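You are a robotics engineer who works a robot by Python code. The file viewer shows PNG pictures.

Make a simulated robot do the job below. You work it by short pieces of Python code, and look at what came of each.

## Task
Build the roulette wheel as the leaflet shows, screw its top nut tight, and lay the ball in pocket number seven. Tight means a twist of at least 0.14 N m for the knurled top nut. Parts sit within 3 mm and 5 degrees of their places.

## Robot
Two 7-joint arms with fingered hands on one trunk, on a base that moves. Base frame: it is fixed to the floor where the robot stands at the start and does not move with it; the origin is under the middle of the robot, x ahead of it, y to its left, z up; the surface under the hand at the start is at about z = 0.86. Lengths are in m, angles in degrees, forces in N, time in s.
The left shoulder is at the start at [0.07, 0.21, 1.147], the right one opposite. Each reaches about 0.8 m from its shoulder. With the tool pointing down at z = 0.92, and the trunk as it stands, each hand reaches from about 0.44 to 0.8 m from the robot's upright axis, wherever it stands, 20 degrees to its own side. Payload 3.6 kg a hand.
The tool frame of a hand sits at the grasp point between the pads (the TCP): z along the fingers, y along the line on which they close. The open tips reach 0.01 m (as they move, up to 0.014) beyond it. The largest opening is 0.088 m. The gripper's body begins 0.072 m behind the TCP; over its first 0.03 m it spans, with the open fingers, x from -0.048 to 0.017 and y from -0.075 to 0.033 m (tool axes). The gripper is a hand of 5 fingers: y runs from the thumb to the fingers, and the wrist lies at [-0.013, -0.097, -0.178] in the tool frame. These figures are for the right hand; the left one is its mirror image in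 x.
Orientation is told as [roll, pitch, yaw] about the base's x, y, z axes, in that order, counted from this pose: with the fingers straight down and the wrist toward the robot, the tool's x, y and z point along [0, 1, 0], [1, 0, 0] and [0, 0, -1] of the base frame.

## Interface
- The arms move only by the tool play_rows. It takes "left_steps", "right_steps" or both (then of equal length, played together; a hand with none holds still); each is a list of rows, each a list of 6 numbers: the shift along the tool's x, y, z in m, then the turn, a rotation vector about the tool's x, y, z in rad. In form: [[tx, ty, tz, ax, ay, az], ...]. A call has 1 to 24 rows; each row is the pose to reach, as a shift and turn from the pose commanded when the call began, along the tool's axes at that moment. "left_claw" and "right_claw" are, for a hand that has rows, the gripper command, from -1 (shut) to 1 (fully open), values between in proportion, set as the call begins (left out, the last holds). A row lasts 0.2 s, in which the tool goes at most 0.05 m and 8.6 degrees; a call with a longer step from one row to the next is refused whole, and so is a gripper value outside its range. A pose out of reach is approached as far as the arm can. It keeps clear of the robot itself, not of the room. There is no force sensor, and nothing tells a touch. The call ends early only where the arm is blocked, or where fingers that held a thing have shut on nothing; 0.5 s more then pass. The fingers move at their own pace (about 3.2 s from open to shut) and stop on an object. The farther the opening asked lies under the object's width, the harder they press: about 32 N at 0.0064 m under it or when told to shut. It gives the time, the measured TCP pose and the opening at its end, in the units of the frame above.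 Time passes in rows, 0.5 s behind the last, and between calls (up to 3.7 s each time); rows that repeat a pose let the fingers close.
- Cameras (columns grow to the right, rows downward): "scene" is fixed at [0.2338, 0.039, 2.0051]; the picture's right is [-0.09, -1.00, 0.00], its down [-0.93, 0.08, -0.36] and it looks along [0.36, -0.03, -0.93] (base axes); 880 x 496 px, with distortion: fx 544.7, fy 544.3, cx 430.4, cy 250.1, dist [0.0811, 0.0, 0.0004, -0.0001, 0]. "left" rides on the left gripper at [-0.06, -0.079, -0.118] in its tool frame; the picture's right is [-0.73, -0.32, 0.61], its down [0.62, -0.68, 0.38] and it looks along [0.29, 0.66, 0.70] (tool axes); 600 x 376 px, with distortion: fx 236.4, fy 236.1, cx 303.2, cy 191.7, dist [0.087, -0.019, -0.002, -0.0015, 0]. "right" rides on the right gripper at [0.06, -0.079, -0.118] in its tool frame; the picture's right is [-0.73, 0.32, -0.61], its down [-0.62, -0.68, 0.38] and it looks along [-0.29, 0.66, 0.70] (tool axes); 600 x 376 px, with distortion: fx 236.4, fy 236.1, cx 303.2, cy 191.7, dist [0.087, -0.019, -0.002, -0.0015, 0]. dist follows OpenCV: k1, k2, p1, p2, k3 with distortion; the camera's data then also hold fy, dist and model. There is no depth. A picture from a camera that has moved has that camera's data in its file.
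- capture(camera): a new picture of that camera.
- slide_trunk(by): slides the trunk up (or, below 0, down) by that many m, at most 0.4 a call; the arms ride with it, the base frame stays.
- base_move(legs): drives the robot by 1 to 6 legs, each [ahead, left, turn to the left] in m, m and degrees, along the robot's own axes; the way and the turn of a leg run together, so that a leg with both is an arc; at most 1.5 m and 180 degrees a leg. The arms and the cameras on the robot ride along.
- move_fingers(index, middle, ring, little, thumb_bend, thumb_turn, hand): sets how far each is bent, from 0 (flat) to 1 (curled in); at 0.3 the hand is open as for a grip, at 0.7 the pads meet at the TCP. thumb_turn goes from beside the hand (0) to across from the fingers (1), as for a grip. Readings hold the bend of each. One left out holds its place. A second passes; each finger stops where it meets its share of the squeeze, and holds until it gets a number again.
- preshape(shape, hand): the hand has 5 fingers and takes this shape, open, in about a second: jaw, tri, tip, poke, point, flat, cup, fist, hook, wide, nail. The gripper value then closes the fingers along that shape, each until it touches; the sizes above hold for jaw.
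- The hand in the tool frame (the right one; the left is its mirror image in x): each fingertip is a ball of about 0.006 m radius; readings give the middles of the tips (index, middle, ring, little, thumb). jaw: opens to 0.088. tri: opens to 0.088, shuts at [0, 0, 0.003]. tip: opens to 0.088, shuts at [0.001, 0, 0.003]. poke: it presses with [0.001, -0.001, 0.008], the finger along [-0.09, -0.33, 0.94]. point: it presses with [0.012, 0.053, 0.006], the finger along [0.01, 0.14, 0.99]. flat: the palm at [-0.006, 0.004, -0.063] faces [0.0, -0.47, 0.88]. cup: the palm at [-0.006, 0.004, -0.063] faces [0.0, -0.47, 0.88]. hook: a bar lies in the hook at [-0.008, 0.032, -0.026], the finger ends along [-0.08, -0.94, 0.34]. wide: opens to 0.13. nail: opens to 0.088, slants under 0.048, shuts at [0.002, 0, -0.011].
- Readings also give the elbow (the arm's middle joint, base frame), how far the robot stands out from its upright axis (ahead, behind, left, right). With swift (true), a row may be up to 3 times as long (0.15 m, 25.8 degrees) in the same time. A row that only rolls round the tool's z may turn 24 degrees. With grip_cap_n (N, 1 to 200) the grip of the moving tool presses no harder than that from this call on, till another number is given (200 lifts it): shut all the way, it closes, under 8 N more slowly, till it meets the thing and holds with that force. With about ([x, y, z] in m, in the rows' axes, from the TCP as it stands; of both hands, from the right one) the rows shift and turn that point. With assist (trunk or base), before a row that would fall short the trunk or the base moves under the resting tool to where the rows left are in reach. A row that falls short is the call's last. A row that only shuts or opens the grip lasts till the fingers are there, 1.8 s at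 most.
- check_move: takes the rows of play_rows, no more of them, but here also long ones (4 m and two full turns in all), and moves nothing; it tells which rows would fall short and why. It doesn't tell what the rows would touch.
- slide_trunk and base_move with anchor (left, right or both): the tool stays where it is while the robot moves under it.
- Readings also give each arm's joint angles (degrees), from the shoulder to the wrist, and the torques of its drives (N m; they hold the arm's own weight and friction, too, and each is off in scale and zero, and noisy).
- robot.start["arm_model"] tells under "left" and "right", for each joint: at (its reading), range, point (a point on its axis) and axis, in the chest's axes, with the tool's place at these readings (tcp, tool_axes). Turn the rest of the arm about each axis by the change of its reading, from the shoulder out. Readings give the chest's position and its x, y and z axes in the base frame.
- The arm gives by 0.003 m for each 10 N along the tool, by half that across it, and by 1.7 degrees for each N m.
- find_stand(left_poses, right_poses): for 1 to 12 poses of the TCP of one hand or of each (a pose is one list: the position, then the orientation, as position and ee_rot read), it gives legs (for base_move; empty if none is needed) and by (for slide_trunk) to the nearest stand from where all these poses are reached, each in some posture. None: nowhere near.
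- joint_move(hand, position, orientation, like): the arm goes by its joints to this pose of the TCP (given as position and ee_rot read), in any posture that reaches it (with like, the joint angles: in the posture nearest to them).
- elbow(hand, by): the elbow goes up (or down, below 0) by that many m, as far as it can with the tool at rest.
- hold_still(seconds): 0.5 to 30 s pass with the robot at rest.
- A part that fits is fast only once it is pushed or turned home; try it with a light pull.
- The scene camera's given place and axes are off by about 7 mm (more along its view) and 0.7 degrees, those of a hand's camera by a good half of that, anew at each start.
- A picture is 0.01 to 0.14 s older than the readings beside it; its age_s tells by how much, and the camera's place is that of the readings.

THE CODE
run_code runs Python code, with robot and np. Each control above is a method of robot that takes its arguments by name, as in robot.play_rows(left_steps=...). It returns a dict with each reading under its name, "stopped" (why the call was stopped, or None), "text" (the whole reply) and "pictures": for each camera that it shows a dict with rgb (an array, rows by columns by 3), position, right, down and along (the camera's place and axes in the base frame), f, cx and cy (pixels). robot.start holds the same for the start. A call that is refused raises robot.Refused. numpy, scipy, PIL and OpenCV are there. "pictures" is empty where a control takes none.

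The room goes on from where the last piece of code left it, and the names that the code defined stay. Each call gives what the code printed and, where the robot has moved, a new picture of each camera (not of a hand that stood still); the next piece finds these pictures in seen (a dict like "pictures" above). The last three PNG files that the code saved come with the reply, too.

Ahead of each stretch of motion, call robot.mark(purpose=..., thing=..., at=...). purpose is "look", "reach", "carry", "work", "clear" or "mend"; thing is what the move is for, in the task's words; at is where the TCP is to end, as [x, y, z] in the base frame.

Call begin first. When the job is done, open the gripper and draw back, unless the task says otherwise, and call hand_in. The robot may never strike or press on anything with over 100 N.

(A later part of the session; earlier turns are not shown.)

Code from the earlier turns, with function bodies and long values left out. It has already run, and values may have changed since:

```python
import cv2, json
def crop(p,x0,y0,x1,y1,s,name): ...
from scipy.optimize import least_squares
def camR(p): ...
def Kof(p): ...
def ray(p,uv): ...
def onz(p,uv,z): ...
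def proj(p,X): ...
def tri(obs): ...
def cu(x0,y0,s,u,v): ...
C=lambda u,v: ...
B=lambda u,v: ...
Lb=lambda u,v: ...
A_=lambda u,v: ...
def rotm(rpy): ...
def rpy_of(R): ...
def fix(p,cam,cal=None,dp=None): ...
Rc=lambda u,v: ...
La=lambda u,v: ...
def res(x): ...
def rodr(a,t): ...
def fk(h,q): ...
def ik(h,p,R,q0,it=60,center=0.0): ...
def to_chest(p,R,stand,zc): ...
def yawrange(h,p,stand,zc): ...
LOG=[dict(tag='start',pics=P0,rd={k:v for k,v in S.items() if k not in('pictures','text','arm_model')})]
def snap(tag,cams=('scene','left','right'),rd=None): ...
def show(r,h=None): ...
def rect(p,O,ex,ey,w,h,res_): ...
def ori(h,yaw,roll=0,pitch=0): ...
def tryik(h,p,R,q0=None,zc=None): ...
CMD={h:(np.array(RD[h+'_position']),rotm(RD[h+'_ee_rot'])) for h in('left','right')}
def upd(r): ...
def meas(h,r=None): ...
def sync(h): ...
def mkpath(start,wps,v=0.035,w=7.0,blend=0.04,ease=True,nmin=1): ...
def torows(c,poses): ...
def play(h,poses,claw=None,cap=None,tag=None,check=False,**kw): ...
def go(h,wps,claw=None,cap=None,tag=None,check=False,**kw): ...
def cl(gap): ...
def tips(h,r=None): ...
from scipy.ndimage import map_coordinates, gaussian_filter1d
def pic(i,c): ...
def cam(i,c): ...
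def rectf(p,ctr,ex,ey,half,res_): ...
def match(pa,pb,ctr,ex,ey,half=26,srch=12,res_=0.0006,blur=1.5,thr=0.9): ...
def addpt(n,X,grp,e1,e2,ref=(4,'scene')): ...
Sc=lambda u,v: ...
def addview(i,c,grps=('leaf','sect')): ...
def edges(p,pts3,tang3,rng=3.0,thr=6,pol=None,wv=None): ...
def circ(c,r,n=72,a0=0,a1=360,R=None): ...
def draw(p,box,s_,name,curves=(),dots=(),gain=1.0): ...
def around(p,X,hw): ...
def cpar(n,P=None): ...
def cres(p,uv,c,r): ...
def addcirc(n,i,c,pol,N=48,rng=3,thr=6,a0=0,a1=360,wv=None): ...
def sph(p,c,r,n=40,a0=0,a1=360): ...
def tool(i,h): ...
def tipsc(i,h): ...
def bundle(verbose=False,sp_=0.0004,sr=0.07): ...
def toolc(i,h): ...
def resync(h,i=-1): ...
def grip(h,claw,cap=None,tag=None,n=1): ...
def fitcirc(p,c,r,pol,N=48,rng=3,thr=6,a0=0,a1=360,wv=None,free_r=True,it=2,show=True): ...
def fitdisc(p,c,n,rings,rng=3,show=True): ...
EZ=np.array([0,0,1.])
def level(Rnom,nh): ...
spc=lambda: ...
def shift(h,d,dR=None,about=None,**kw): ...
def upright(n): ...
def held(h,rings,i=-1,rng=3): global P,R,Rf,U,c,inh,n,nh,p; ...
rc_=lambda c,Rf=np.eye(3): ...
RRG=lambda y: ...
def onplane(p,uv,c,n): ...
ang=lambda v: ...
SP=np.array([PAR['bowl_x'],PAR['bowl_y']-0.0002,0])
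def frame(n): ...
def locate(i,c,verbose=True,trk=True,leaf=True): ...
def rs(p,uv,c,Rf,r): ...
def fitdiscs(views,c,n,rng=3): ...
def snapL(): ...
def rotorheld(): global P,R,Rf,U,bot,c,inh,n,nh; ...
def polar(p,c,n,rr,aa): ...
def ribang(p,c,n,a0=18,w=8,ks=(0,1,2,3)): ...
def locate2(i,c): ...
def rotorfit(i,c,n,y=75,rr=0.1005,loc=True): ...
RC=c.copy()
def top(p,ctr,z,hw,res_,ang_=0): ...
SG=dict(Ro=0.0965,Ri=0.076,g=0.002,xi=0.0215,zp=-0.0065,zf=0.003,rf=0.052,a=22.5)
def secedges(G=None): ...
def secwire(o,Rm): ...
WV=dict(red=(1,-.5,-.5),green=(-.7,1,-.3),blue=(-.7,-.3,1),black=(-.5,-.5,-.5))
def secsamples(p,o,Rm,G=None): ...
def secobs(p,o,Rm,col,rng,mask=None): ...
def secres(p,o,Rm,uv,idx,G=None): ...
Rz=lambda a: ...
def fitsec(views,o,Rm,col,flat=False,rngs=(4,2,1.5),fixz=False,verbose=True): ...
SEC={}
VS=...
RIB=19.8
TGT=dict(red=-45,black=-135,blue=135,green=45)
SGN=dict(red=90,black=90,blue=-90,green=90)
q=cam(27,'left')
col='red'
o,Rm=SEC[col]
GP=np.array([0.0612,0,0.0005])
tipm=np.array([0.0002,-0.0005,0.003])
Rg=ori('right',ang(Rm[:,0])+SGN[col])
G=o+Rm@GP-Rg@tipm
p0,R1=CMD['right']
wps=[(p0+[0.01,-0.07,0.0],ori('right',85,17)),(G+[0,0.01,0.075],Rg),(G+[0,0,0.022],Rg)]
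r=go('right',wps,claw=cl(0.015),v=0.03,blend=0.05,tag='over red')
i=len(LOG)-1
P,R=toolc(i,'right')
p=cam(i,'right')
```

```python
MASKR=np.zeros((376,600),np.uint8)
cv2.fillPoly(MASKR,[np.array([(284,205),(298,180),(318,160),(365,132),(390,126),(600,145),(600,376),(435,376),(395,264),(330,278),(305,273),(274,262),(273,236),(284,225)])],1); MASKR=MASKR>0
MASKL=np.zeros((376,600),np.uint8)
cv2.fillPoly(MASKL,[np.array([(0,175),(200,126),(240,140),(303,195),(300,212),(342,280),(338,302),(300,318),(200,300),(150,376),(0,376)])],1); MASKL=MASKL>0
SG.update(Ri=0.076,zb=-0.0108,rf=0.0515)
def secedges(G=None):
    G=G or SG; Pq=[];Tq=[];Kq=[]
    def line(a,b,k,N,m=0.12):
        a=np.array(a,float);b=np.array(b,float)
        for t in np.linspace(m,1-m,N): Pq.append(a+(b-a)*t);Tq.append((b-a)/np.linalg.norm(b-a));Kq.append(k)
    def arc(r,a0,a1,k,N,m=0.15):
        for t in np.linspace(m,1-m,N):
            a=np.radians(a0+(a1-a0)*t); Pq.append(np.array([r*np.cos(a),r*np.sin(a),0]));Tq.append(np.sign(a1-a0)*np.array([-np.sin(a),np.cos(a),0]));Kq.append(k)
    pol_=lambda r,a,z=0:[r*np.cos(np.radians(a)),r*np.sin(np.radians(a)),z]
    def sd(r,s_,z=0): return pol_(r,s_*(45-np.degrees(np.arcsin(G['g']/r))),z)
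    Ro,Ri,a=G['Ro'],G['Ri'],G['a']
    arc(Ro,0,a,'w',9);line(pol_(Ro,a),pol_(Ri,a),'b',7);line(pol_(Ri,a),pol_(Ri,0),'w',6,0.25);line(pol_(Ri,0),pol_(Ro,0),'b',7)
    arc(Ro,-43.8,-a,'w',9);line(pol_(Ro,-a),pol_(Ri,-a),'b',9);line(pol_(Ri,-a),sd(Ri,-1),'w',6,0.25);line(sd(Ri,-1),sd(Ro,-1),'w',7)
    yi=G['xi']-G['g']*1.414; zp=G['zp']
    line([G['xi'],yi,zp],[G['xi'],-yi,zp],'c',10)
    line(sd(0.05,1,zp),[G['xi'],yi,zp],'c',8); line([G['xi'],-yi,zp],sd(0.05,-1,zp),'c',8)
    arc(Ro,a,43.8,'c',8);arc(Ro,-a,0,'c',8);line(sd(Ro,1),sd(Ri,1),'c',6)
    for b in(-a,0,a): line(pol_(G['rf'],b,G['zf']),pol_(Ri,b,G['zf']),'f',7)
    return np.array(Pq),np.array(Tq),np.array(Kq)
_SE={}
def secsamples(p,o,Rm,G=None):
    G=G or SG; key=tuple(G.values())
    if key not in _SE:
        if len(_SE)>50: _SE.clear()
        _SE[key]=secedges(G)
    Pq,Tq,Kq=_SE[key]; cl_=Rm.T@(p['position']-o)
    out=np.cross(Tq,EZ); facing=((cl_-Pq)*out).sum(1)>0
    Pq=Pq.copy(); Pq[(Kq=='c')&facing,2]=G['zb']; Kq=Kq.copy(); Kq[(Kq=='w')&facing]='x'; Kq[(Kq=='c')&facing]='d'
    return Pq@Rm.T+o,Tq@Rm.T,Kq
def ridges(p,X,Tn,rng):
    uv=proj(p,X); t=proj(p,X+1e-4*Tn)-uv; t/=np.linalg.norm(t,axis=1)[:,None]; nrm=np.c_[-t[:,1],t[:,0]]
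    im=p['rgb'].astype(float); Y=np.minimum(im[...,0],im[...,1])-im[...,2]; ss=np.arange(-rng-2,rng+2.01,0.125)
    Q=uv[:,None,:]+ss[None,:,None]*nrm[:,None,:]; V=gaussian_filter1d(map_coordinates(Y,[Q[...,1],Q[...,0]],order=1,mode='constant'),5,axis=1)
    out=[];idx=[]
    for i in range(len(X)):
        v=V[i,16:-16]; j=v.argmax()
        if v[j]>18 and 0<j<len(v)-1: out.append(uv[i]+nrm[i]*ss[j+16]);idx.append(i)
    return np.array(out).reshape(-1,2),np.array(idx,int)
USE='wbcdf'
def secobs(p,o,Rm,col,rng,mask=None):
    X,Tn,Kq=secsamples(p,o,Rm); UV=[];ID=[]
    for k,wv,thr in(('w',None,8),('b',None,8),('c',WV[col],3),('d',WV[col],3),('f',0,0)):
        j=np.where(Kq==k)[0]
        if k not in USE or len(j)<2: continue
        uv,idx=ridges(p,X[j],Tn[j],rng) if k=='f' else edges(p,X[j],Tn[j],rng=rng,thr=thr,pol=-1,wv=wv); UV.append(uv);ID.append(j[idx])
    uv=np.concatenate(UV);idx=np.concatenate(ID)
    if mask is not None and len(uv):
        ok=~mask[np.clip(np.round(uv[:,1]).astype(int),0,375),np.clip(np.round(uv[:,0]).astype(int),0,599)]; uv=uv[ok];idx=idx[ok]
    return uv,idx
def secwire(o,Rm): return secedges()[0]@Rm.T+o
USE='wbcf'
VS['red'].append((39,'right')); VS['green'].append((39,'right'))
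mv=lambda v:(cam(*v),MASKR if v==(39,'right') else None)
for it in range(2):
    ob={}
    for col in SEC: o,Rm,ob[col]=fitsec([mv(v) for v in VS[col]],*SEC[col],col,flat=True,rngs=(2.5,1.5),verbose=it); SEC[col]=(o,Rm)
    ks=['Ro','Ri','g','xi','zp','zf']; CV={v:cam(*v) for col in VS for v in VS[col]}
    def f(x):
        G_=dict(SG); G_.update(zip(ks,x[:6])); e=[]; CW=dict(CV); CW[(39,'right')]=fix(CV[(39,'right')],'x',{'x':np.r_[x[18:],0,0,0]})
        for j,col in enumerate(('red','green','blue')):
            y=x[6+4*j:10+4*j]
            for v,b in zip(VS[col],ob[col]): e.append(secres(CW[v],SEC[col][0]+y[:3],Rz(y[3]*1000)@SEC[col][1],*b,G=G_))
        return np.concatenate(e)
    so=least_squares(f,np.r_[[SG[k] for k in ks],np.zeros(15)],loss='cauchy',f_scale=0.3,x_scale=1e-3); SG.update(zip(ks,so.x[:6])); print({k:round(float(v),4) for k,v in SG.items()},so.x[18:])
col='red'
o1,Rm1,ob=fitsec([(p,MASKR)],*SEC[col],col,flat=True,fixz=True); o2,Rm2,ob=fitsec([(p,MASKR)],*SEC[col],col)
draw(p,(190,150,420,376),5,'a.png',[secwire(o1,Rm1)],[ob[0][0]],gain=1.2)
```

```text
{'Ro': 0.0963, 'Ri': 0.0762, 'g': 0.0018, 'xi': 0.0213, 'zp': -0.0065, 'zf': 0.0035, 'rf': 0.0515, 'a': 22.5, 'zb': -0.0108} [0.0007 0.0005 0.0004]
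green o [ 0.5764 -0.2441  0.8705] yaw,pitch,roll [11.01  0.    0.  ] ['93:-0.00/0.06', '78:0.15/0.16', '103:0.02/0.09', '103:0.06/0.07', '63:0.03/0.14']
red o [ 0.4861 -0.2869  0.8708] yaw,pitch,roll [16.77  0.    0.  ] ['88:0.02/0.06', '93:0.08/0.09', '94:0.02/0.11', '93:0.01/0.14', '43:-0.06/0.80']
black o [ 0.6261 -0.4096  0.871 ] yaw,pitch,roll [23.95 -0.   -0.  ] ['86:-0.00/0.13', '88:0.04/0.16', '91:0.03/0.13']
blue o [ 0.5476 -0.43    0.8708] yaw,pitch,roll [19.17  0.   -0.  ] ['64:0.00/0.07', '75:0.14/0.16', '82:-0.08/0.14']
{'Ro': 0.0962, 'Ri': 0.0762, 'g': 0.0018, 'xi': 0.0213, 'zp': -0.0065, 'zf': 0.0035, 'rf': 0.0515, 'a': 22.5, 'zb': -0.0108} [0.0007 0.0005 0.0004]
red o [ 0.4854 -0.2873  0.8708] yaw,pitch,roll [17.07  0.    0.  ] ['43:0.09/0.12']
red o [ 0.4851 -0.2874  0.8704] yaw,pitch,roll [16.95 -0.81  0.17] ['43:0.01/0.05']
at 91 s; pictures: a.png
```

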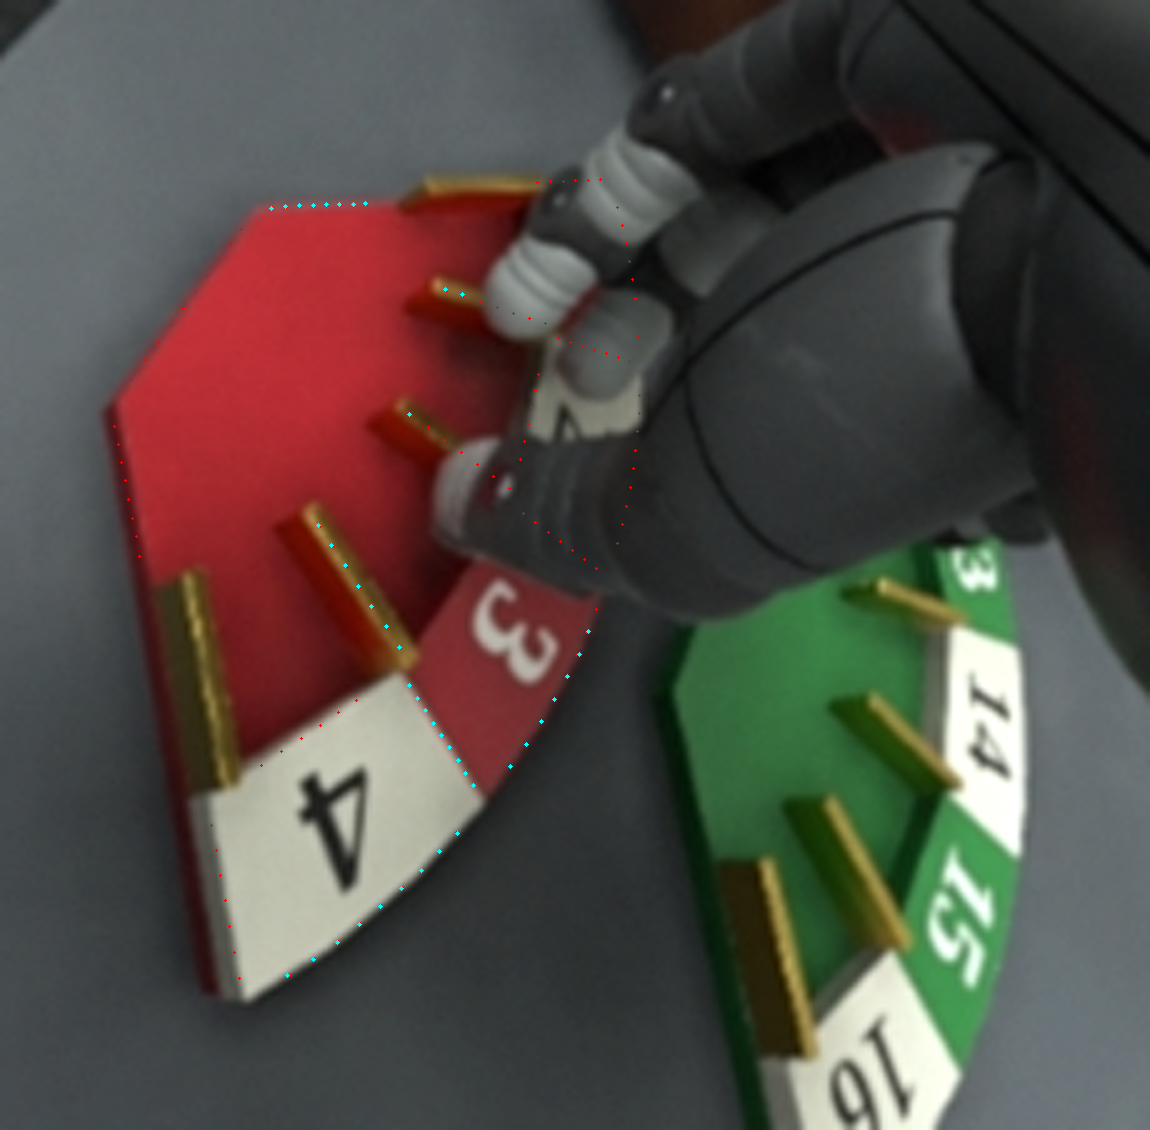

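```python
USE='wbcdf'
tipm=np.array([0.0,-0.001,0.0037]); GP=np.array([0.0612,0,0.0003])
resync('right',39)
Rg=ori('right',ang(Rm1[:,0])+SGN[col]); G=o1+Rm1@GP-Rg@tipm
r=go('right',[(G+[0,0,0.012],Rg),(G,Rg)],v=0.008,tag='red down'); print(r['right_fingertips'])
r=grip('right',-1,cap=8,tag='red gripped'); print(r['right_fingertips'])
def sec_inhand(i,o,Rm,col,rngs=(5,2.5,1.5),name=None):
    P,R=toolc(i,'right'); p=cam(i,'right'); o,Rm,ob=fitsec([(p,MASKR)],o,Rm,col,rngs=rngs)
    print('   tips in sector frame',np.round((np.array(LOG[i]['rd']['right_fingertips'])[[0,1,4]]@R.T+P-o)@Rm*1000,1).tolist())
    if name: draw(p,(170,130,420,376),4,name,[secwire(o,Rm)],[ob[0][0]],gain=1.3)
    return R.T@(o-P),R.T@Rm,o,Rm
sec_inhand(-2,o1,Rm1,col)
oh,Rh,o,Rm=sec_inhand(-1,o1,Rm1,col,name='a.png')
```

```text
n=5 t=92.5 pos [ 0.5436 -0.2653  0.8781] rot [-0.1, -0.2, 106.7] err mm [0.  3.1 3.3] deg [ 0.2 -0.  -0.4] gap 0.0135
   q [48.1, 67.0, -89.3, 103.1, 105.7, -37.2, -74.0] tau [5.16, 3.8, 1.72, 0.48, -0.65, -0.26, 0.05] chest z 1.3187
log 40 red down
[[0.0067, 0.0125, 0.0023], [-0.0068, 0.0128, 0.0028], [-0.0203, -0.006, -0.0469], [-0.03, -0.0059, -0.0518], [-0.0008, -0.015, 0.0035]]
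n=1 t=94.1 pos [ 0.5441 -0.2652  0.8764] rot [0.1, 0.1, 107.2] err mm [0.5 3.2 1.6] deg [-0.1  0.1  0.1] gap 0.0
   q [48.2, 66.7, -89.3, 102.9, 105.5, -37.7, -73.9] tau [5.8, 4.74, 2.07, 0.03, -0.81, -0.15, -0.06] chest z 1.3185
log 41 red gripped
[[0.0076, 0.0058, 0.0038], [-0.008, 0.0052, 0.0031], [-0.0206, -0.0058, -0.05], [-0.0302, -0.0077, -0.0555], [0.0003, -0.0064, 0.0032]]
red o [ 0.4866 -0.2819  0.8711] yaw,pitch,roll [16.53  0.25  1.21] ['52:0.01/0.08']
   tips in sector frame [[53.5, 11.4, 4.5], [67.0, 11.8, 4.1], [61.2, -16.1, 3.8]]
red o [ 0.4861 -0.2816  0.8706] yaw,pitch,roll [16.67  0.11  1.13] ['52:0.02/0.06']
   tips in sector frame [[52.8, 5.3, 2.2], [68.4, 4.9, 2.9], [60.2, -6.8, 3.1]]
at 94 s; pictures: scene, right, a.png
```

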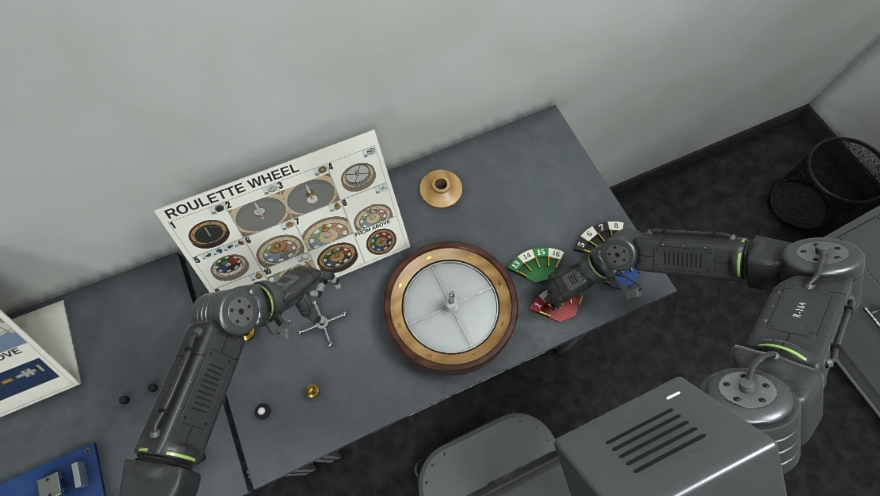

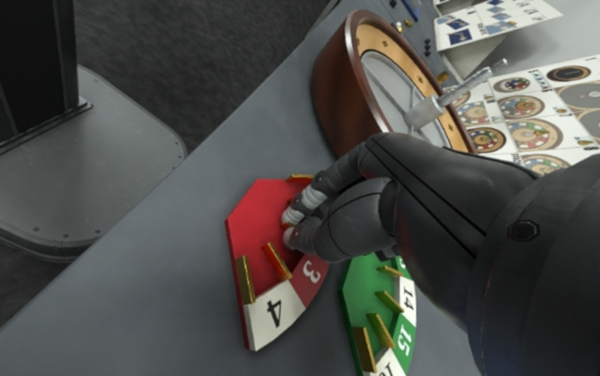

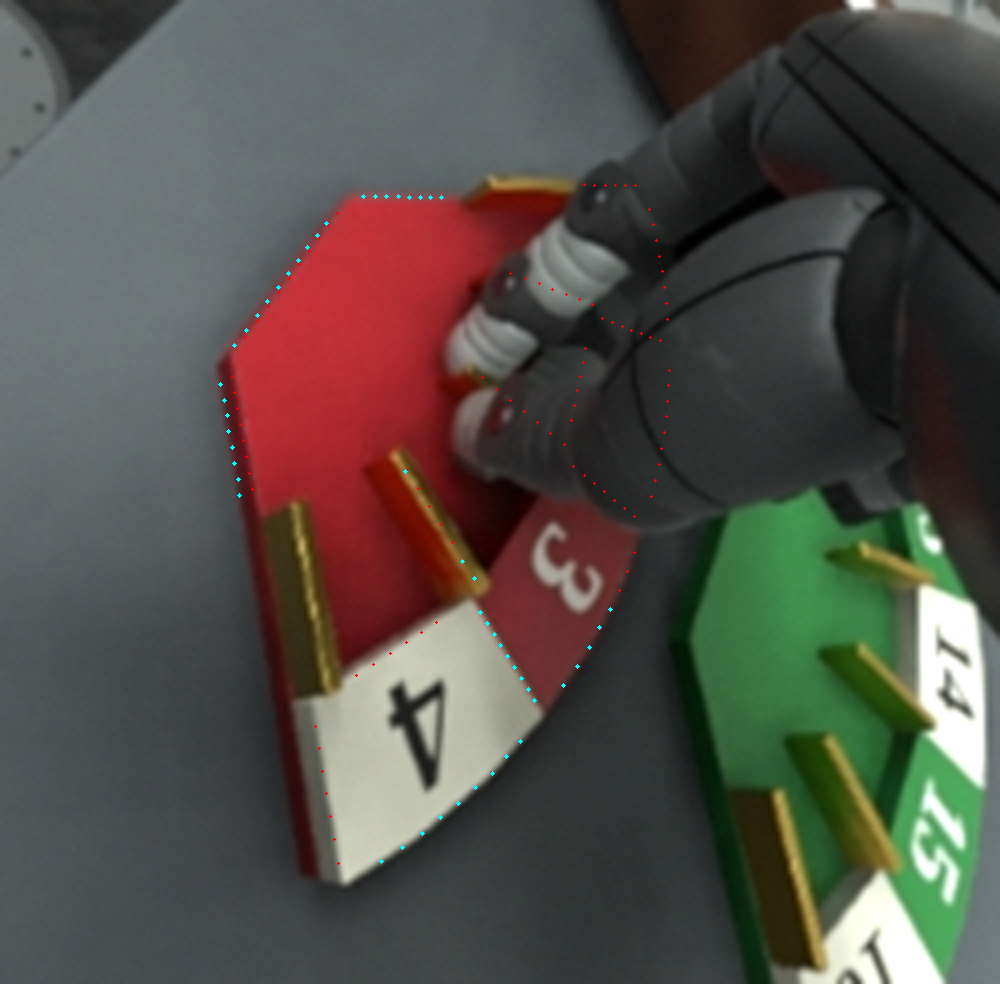

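```python
robot.mark(purpose='carry',thing='red pocket sector into the rotor',at=(SP+Rz(RIB-45)@[0.061,0,0.911]).tolist())
r=shift('right',[0,0,0.016],v=0.006,tag='red lifted'); print(r['right_fingertips'])
P,R=toolc(-1,'right'); print(P)
oh,Rh,o,Rm=sec_inhand(-1,P+R@oh,R@Rh,col,rngs=(8,5,2.5,1.5),name='a.png')
```

```text
n=5 t=95.5 pos [ 0.5437 -0.267   0.8902] rot [0.1, 0.2, 107.3] err mm [ 0.1  1.4 -0.6] deg [-0.2  0.   0.2] gap 0.0
   q [49.2, 68.5, -88.8, 105.5, 104.4, -38.8, -72.0] tau [11.14, 4.16, 5.81, 2.76, 0.39, 0.02, 0.07] chest z 1.3182
log 42 red lifted
[[0.0072, 0.0041, 0.0036], [-0.008, 0.0052, 0.0031], [-0.0212, -0.004, -0.0552], [-0.0309, -0.0056, -0.0586], [-0.0005, -0.0062, 0.0021]]
[ 0.5438 -0.2674  0.8908]
red o [ 0.4876 -0.2885  0.8843] yaw,pitch,roll [21.16 -0.38  1.12] ['53:0.01/0.11']
   tips in sector frame [[53.2, 4.1, 2.4], [68.4, 4.1, 2.8], [60.1, -6.7, 4.1]]
at 96 s; pictures: scene, right, a.png
```

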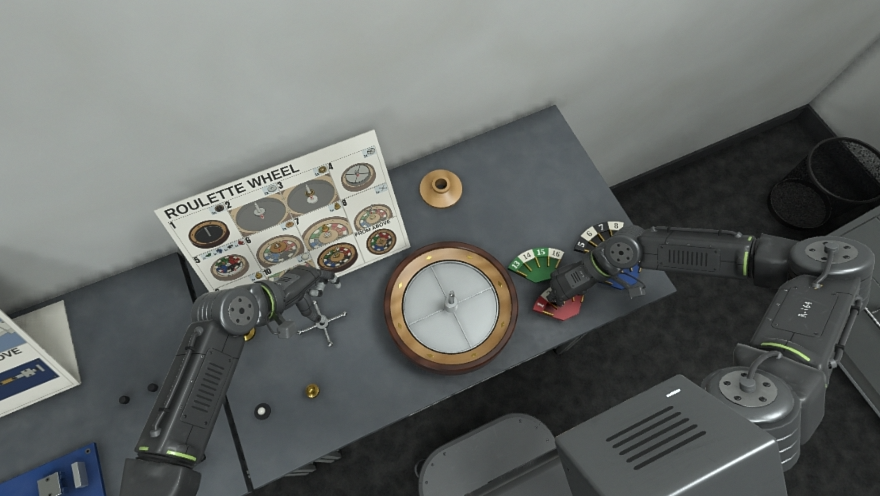

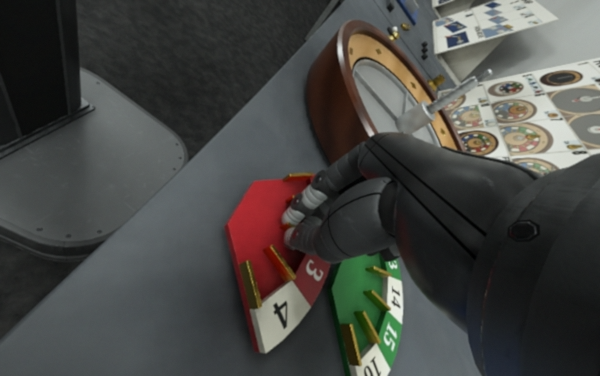

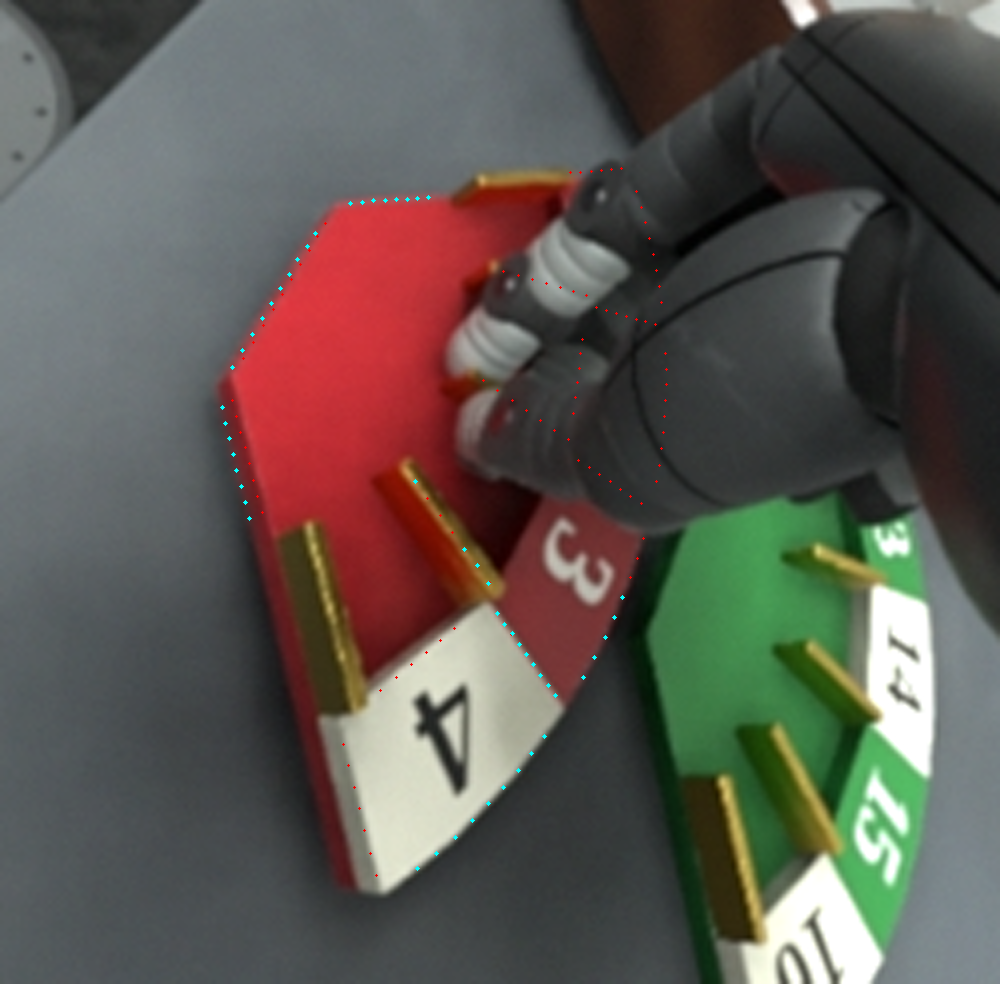

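```python
def ribs_now(i,verbose=True):
    a=ribang(cam(i,'scene'),RC-[0,0,0.0315],EZ,a0=RIB,w=10); v=[x for x,s_ in a if s_>5.0]
    if verbose: print('ribs',[(float(x),s_) for x,s_ in a])
    return float(np.median(v)) if v else None
RC=np.array([0.5488,-0.0276,0.9303])
RIB=ribs_now(-1); print(RIB)
def secpose(ot,Rt):
    R=Rt@Rh.T; return (np.array(ot)-R@oh,R)
resync('right')
ZS=0.9045
Rt=Rz(RIB+TGT[col]); ax=Rt[:,0]; C0=np.r_[RC[:2],0]
wps=[secpose(np.r_[o[:2],0.962],Rz(15)),secpose(C0+ax*0.008+[0,0,0.962],Rt),secpose(C0+[0,0,0.916],Rt)]
r=go('right',wps,v=0.025,w=6,blend=0.04,tag='red over rotor'); snapL(); print(r['right_fingertips'])
def secheld(col,i=-1,rngs=(4,2,1.5),names=('a.png','b.png','c.png'),init=None):
    global P,R,oh,Rh,o,Rm
    i%=len(LOG); locate(i,'right'); locate(i,'left')
    P,R=toolc(i,'right'); o,Rm=init or (P+R@oh,R@Rh)
    pr,pl,ps=cam(i,'right'),cam(i,'left'),cam(i,'scene')
    o,Rm,_=fitsec([(pr,MASKR)],o,Rm,col,rngs=rngs)
    o,Rm,ob=fitsec([(pr,MASKR),(pl,MASKL),ps],o,Rm,col,rngs=(2,1.5))
    oh,Rh=R.T@(o-P),R.T@Rm; a=ribs_now(i)
    Rt=Rz((a or RIB)+TGT[col]); cm=Rt.T@(o+Rm@[0.06,0,0]-C0)-[0.06,0,0]
    print('track',np.round((P-CMD['right'][0])*1000,1),'mid offset radial,tangential,z mm',np.round(cm*1000,2),'yaw err %.2f'%ang(Rt.T@Rm[:,0]))
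    rw=[np.concatenate([circ(RC-[0,0,0.030],0.0975,200)[0]]+[RC-[0,0,0.0315]+np.outer(np.linspace(0.02,0.095,16),Rz((a or RIB)+90*k)[:,0]) for k in range(4)])]
    if names[0]: draw(pr,(150,110,450,376),4.5,names[0],[secwire(o,Rm)]+rw,gain=1.3)
    if names[1]: draw(pl,(340,125,520,265),7,names[1],[secwire(o,Rm)]+rw,gain=1.2)
    if names[2]: draw(ps,(395,250,510,365),9,names[2],[secwire(o,Rm)]+rw,gain=1.1)
secheld(col)
```

```text
ribs [(18.9, 5.4), (19.6, 6.6), (20.3, 7.1), (19.8, 8.8)]
19.700000000000003
n=16 t=99.9 pos [ 0.6037 -0.0529  0.9195] rot [0.2, 1.4, 60.9] err mm [ 0.7  0.7 -2.6] deg [-0.  -0.   0.2] gap 0.0
   q [53.7, 37.2, -83.4, 101.3, 40.6, -48.3, 31.6] tau [16.43, 1.34, 6.79, 3.37, -0.11, 0.42, 0.05] chest z 1.3185
log 43 red over rotor
[[0.0072, 0.0041, 0.0036], [-0.0076, 0.0062, 0.0033], [-0.0212, -0.004, -0.0552], [-0.0309, -0.0056, -0.0586], [0.0004, -0.0063, 0.0032]]
locate right 45 22 [-0.98 -0.88 -1.1 ] [ 0.046 -0.037  0.022] res 0.08
locate left 135 16 [-0.01 -0.67  0.18] [ 0.068  0.115 -0.06 ] res 0.08
red o [ 0.5483 -0.0274  0.9157] yaw,pitch,roll [-24.31   1.18   0.34] ['52:-0.01/0.12']
red o [ 0.5483 -0.0263  0.9162] yaw,pitch,roll [-25.43   0.99  -1.1 ] ['47:-0.00/0.13', '47:-0.02/0.16', '49:-0.24/0.25']
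ribs [(15.5, 13.2), (19.6, 6.4), (20.3, 7.1), (24.7, 11.3)]
track [-0.2  1.1 -0.9] mid offset radial,tangential,z mm [ -1.04   0.54 915.12] yaw err -0.38
at 100 s; pictures: scene, right, a.png, b.png, c.png
```

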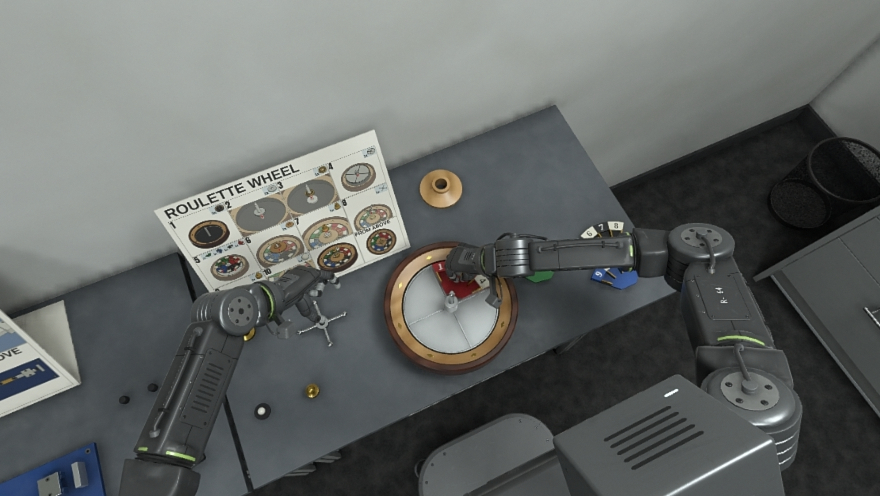

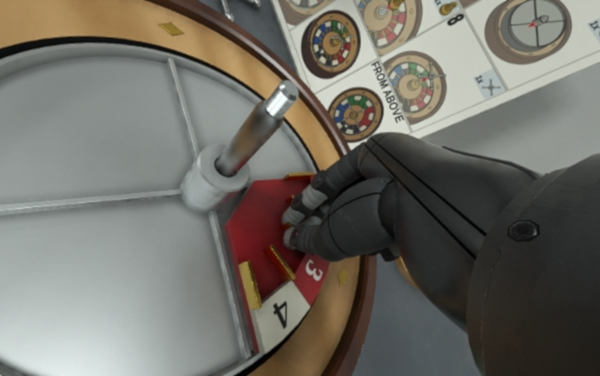

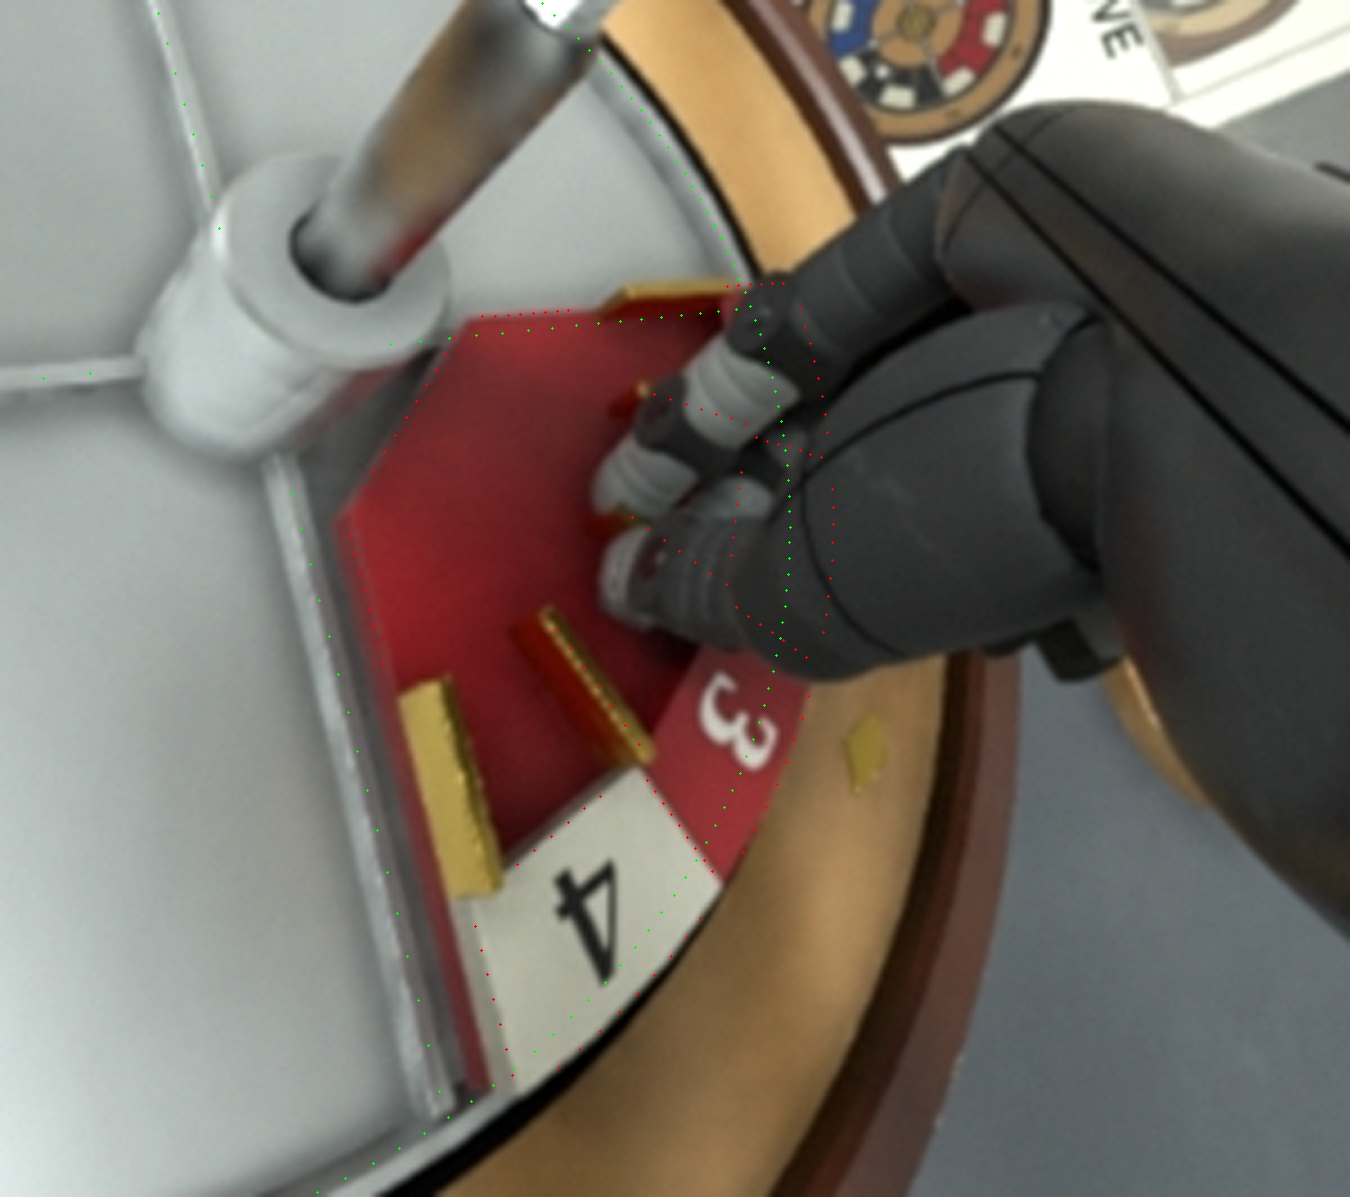

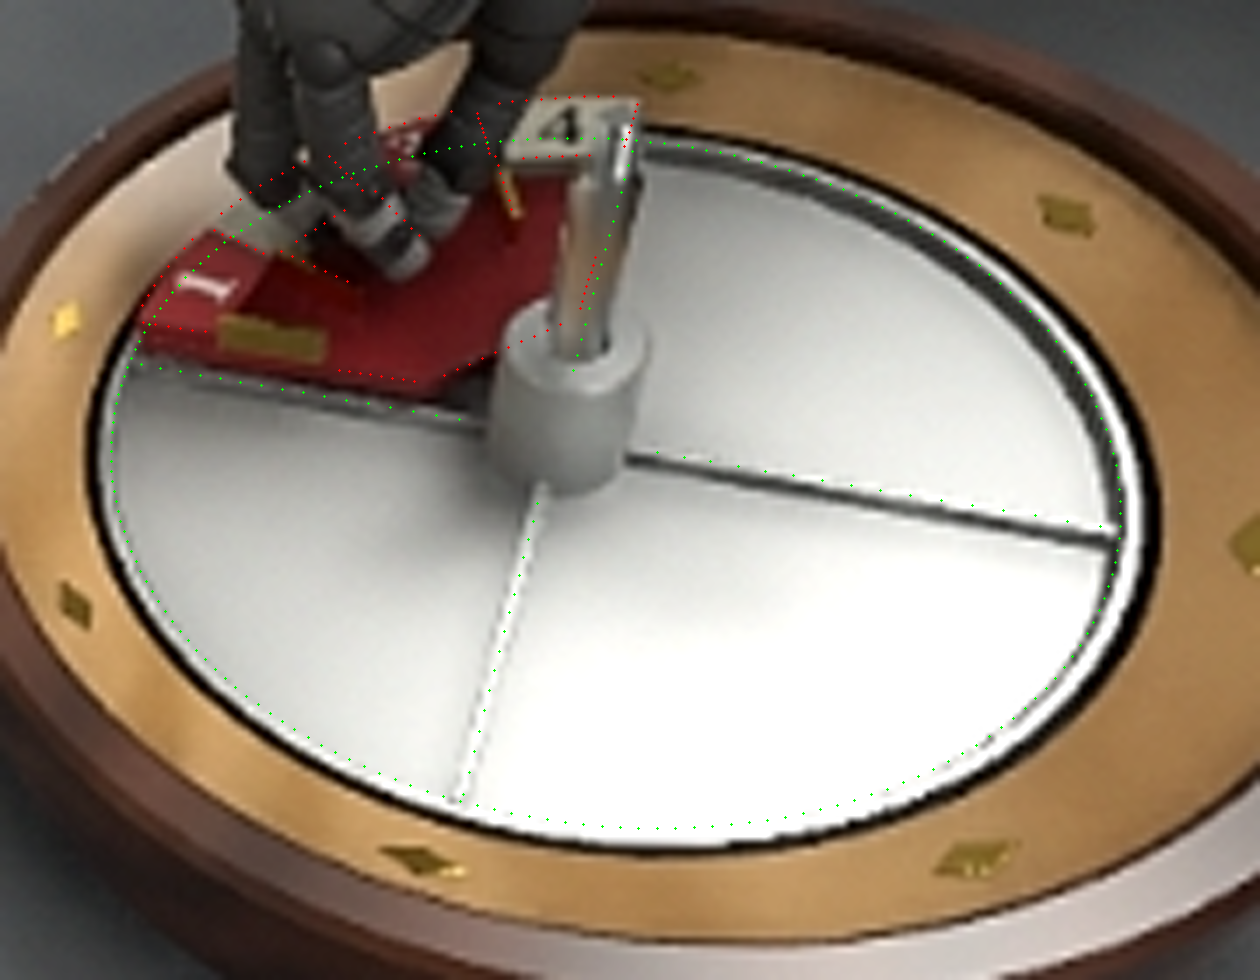

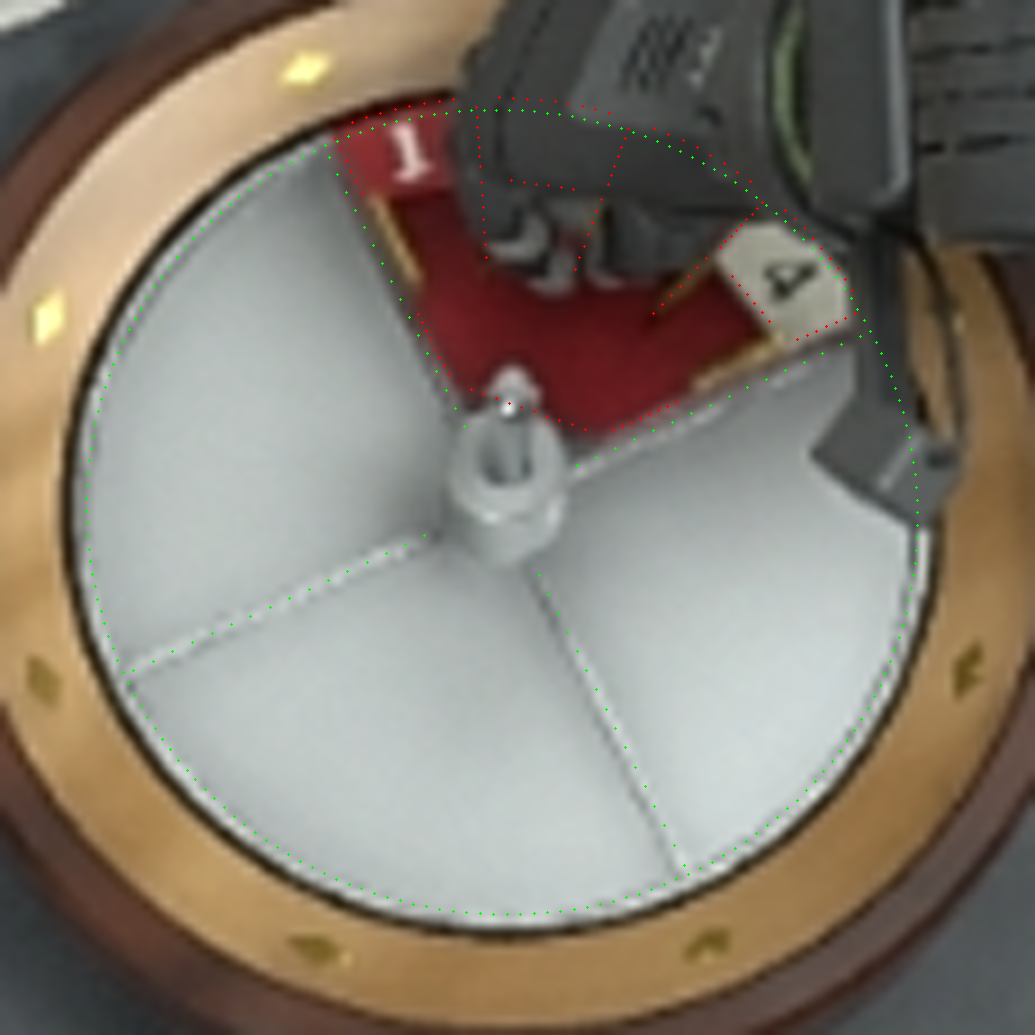

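```python
def seclower(col,dr,dt,dyaw,dz,tilt=None,tag=None):
    Rt=Rz(RIB+TGT[col]); p0,R1=CMD['right']; d=Rt@[dr,dt,0]
    R2=Rz(dyaw)@(np.eye(3) if tilt is None else tilt)@R1
    r=go('right',[(p0+d+[0,0,dz*0.2],R2),(p0+d+[0,0,dz],R2)],v=0.004,tag=tag or col+' lowered'); snapL(); print(r['right_fingertips']); return r
r=seclower(col,0.0009,-0.0008,-0.4,0.9055-0.915,tilt=upright(Rm[:,2]*[.5,.5,1]))
secheld(col,names=('a.png','b.png',None))
```

```text
n=5 t=101.2 pos [ 0.6027 -0.0562  0.9132] rot [0.0, 0.7, 60.5] err mm [-0.7 -1.4  0.6] deg [0.2 0.1 0.2] gap 0.0
   q [52.4, 37.5, -83.3, 100.9, 38.7, -47.3, 32.3] tau [12.37, 0.94, 3.76, 1.83, 0.02, -0.12, 0.01] chest z 1.3171
log 44 red lowered
[[0.0081, 0.0051, 0.0045], [-0.0076, 0.0062, 0.0033], [-0.0212, -0.004, -0.0552], [-0.0309, -0.0056, -0.0586], [0.0, -0.0054, 0.0035]]
locate right 57 19 [-0.19  0.84 -0.41] [-0.112  0.017  0.014] res 0.07
locate left 145 16 [ 0.01 -0.6   0.11] [ 0.079  0.11  -0.056] res 0.07
red o [ 0.5486 -0.0292  0.911 ] yaw,pitch,roll [-25.61   3.08   0.16] ['51:-0.03/0.15']
red o [ 0.5485 -0.0282  0.9119] yaw,pitch,roll [-26.6    3.62  -2.01] ['46:0.05/0.12', '55:-0.20/0.39', '49:-0.29/0.29']
ribs [(13.8, 10.4), (18.4, 5.9), (19.2, 8.4), (22.2, 7.6)]
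track [-1.2 -1.1  1.7] mid offset radial,tangential,z mm [ -0.09  -1.12 908.15] yaw err -0.40
at 101 s; pictures: scene, right, a.png, b.png
```

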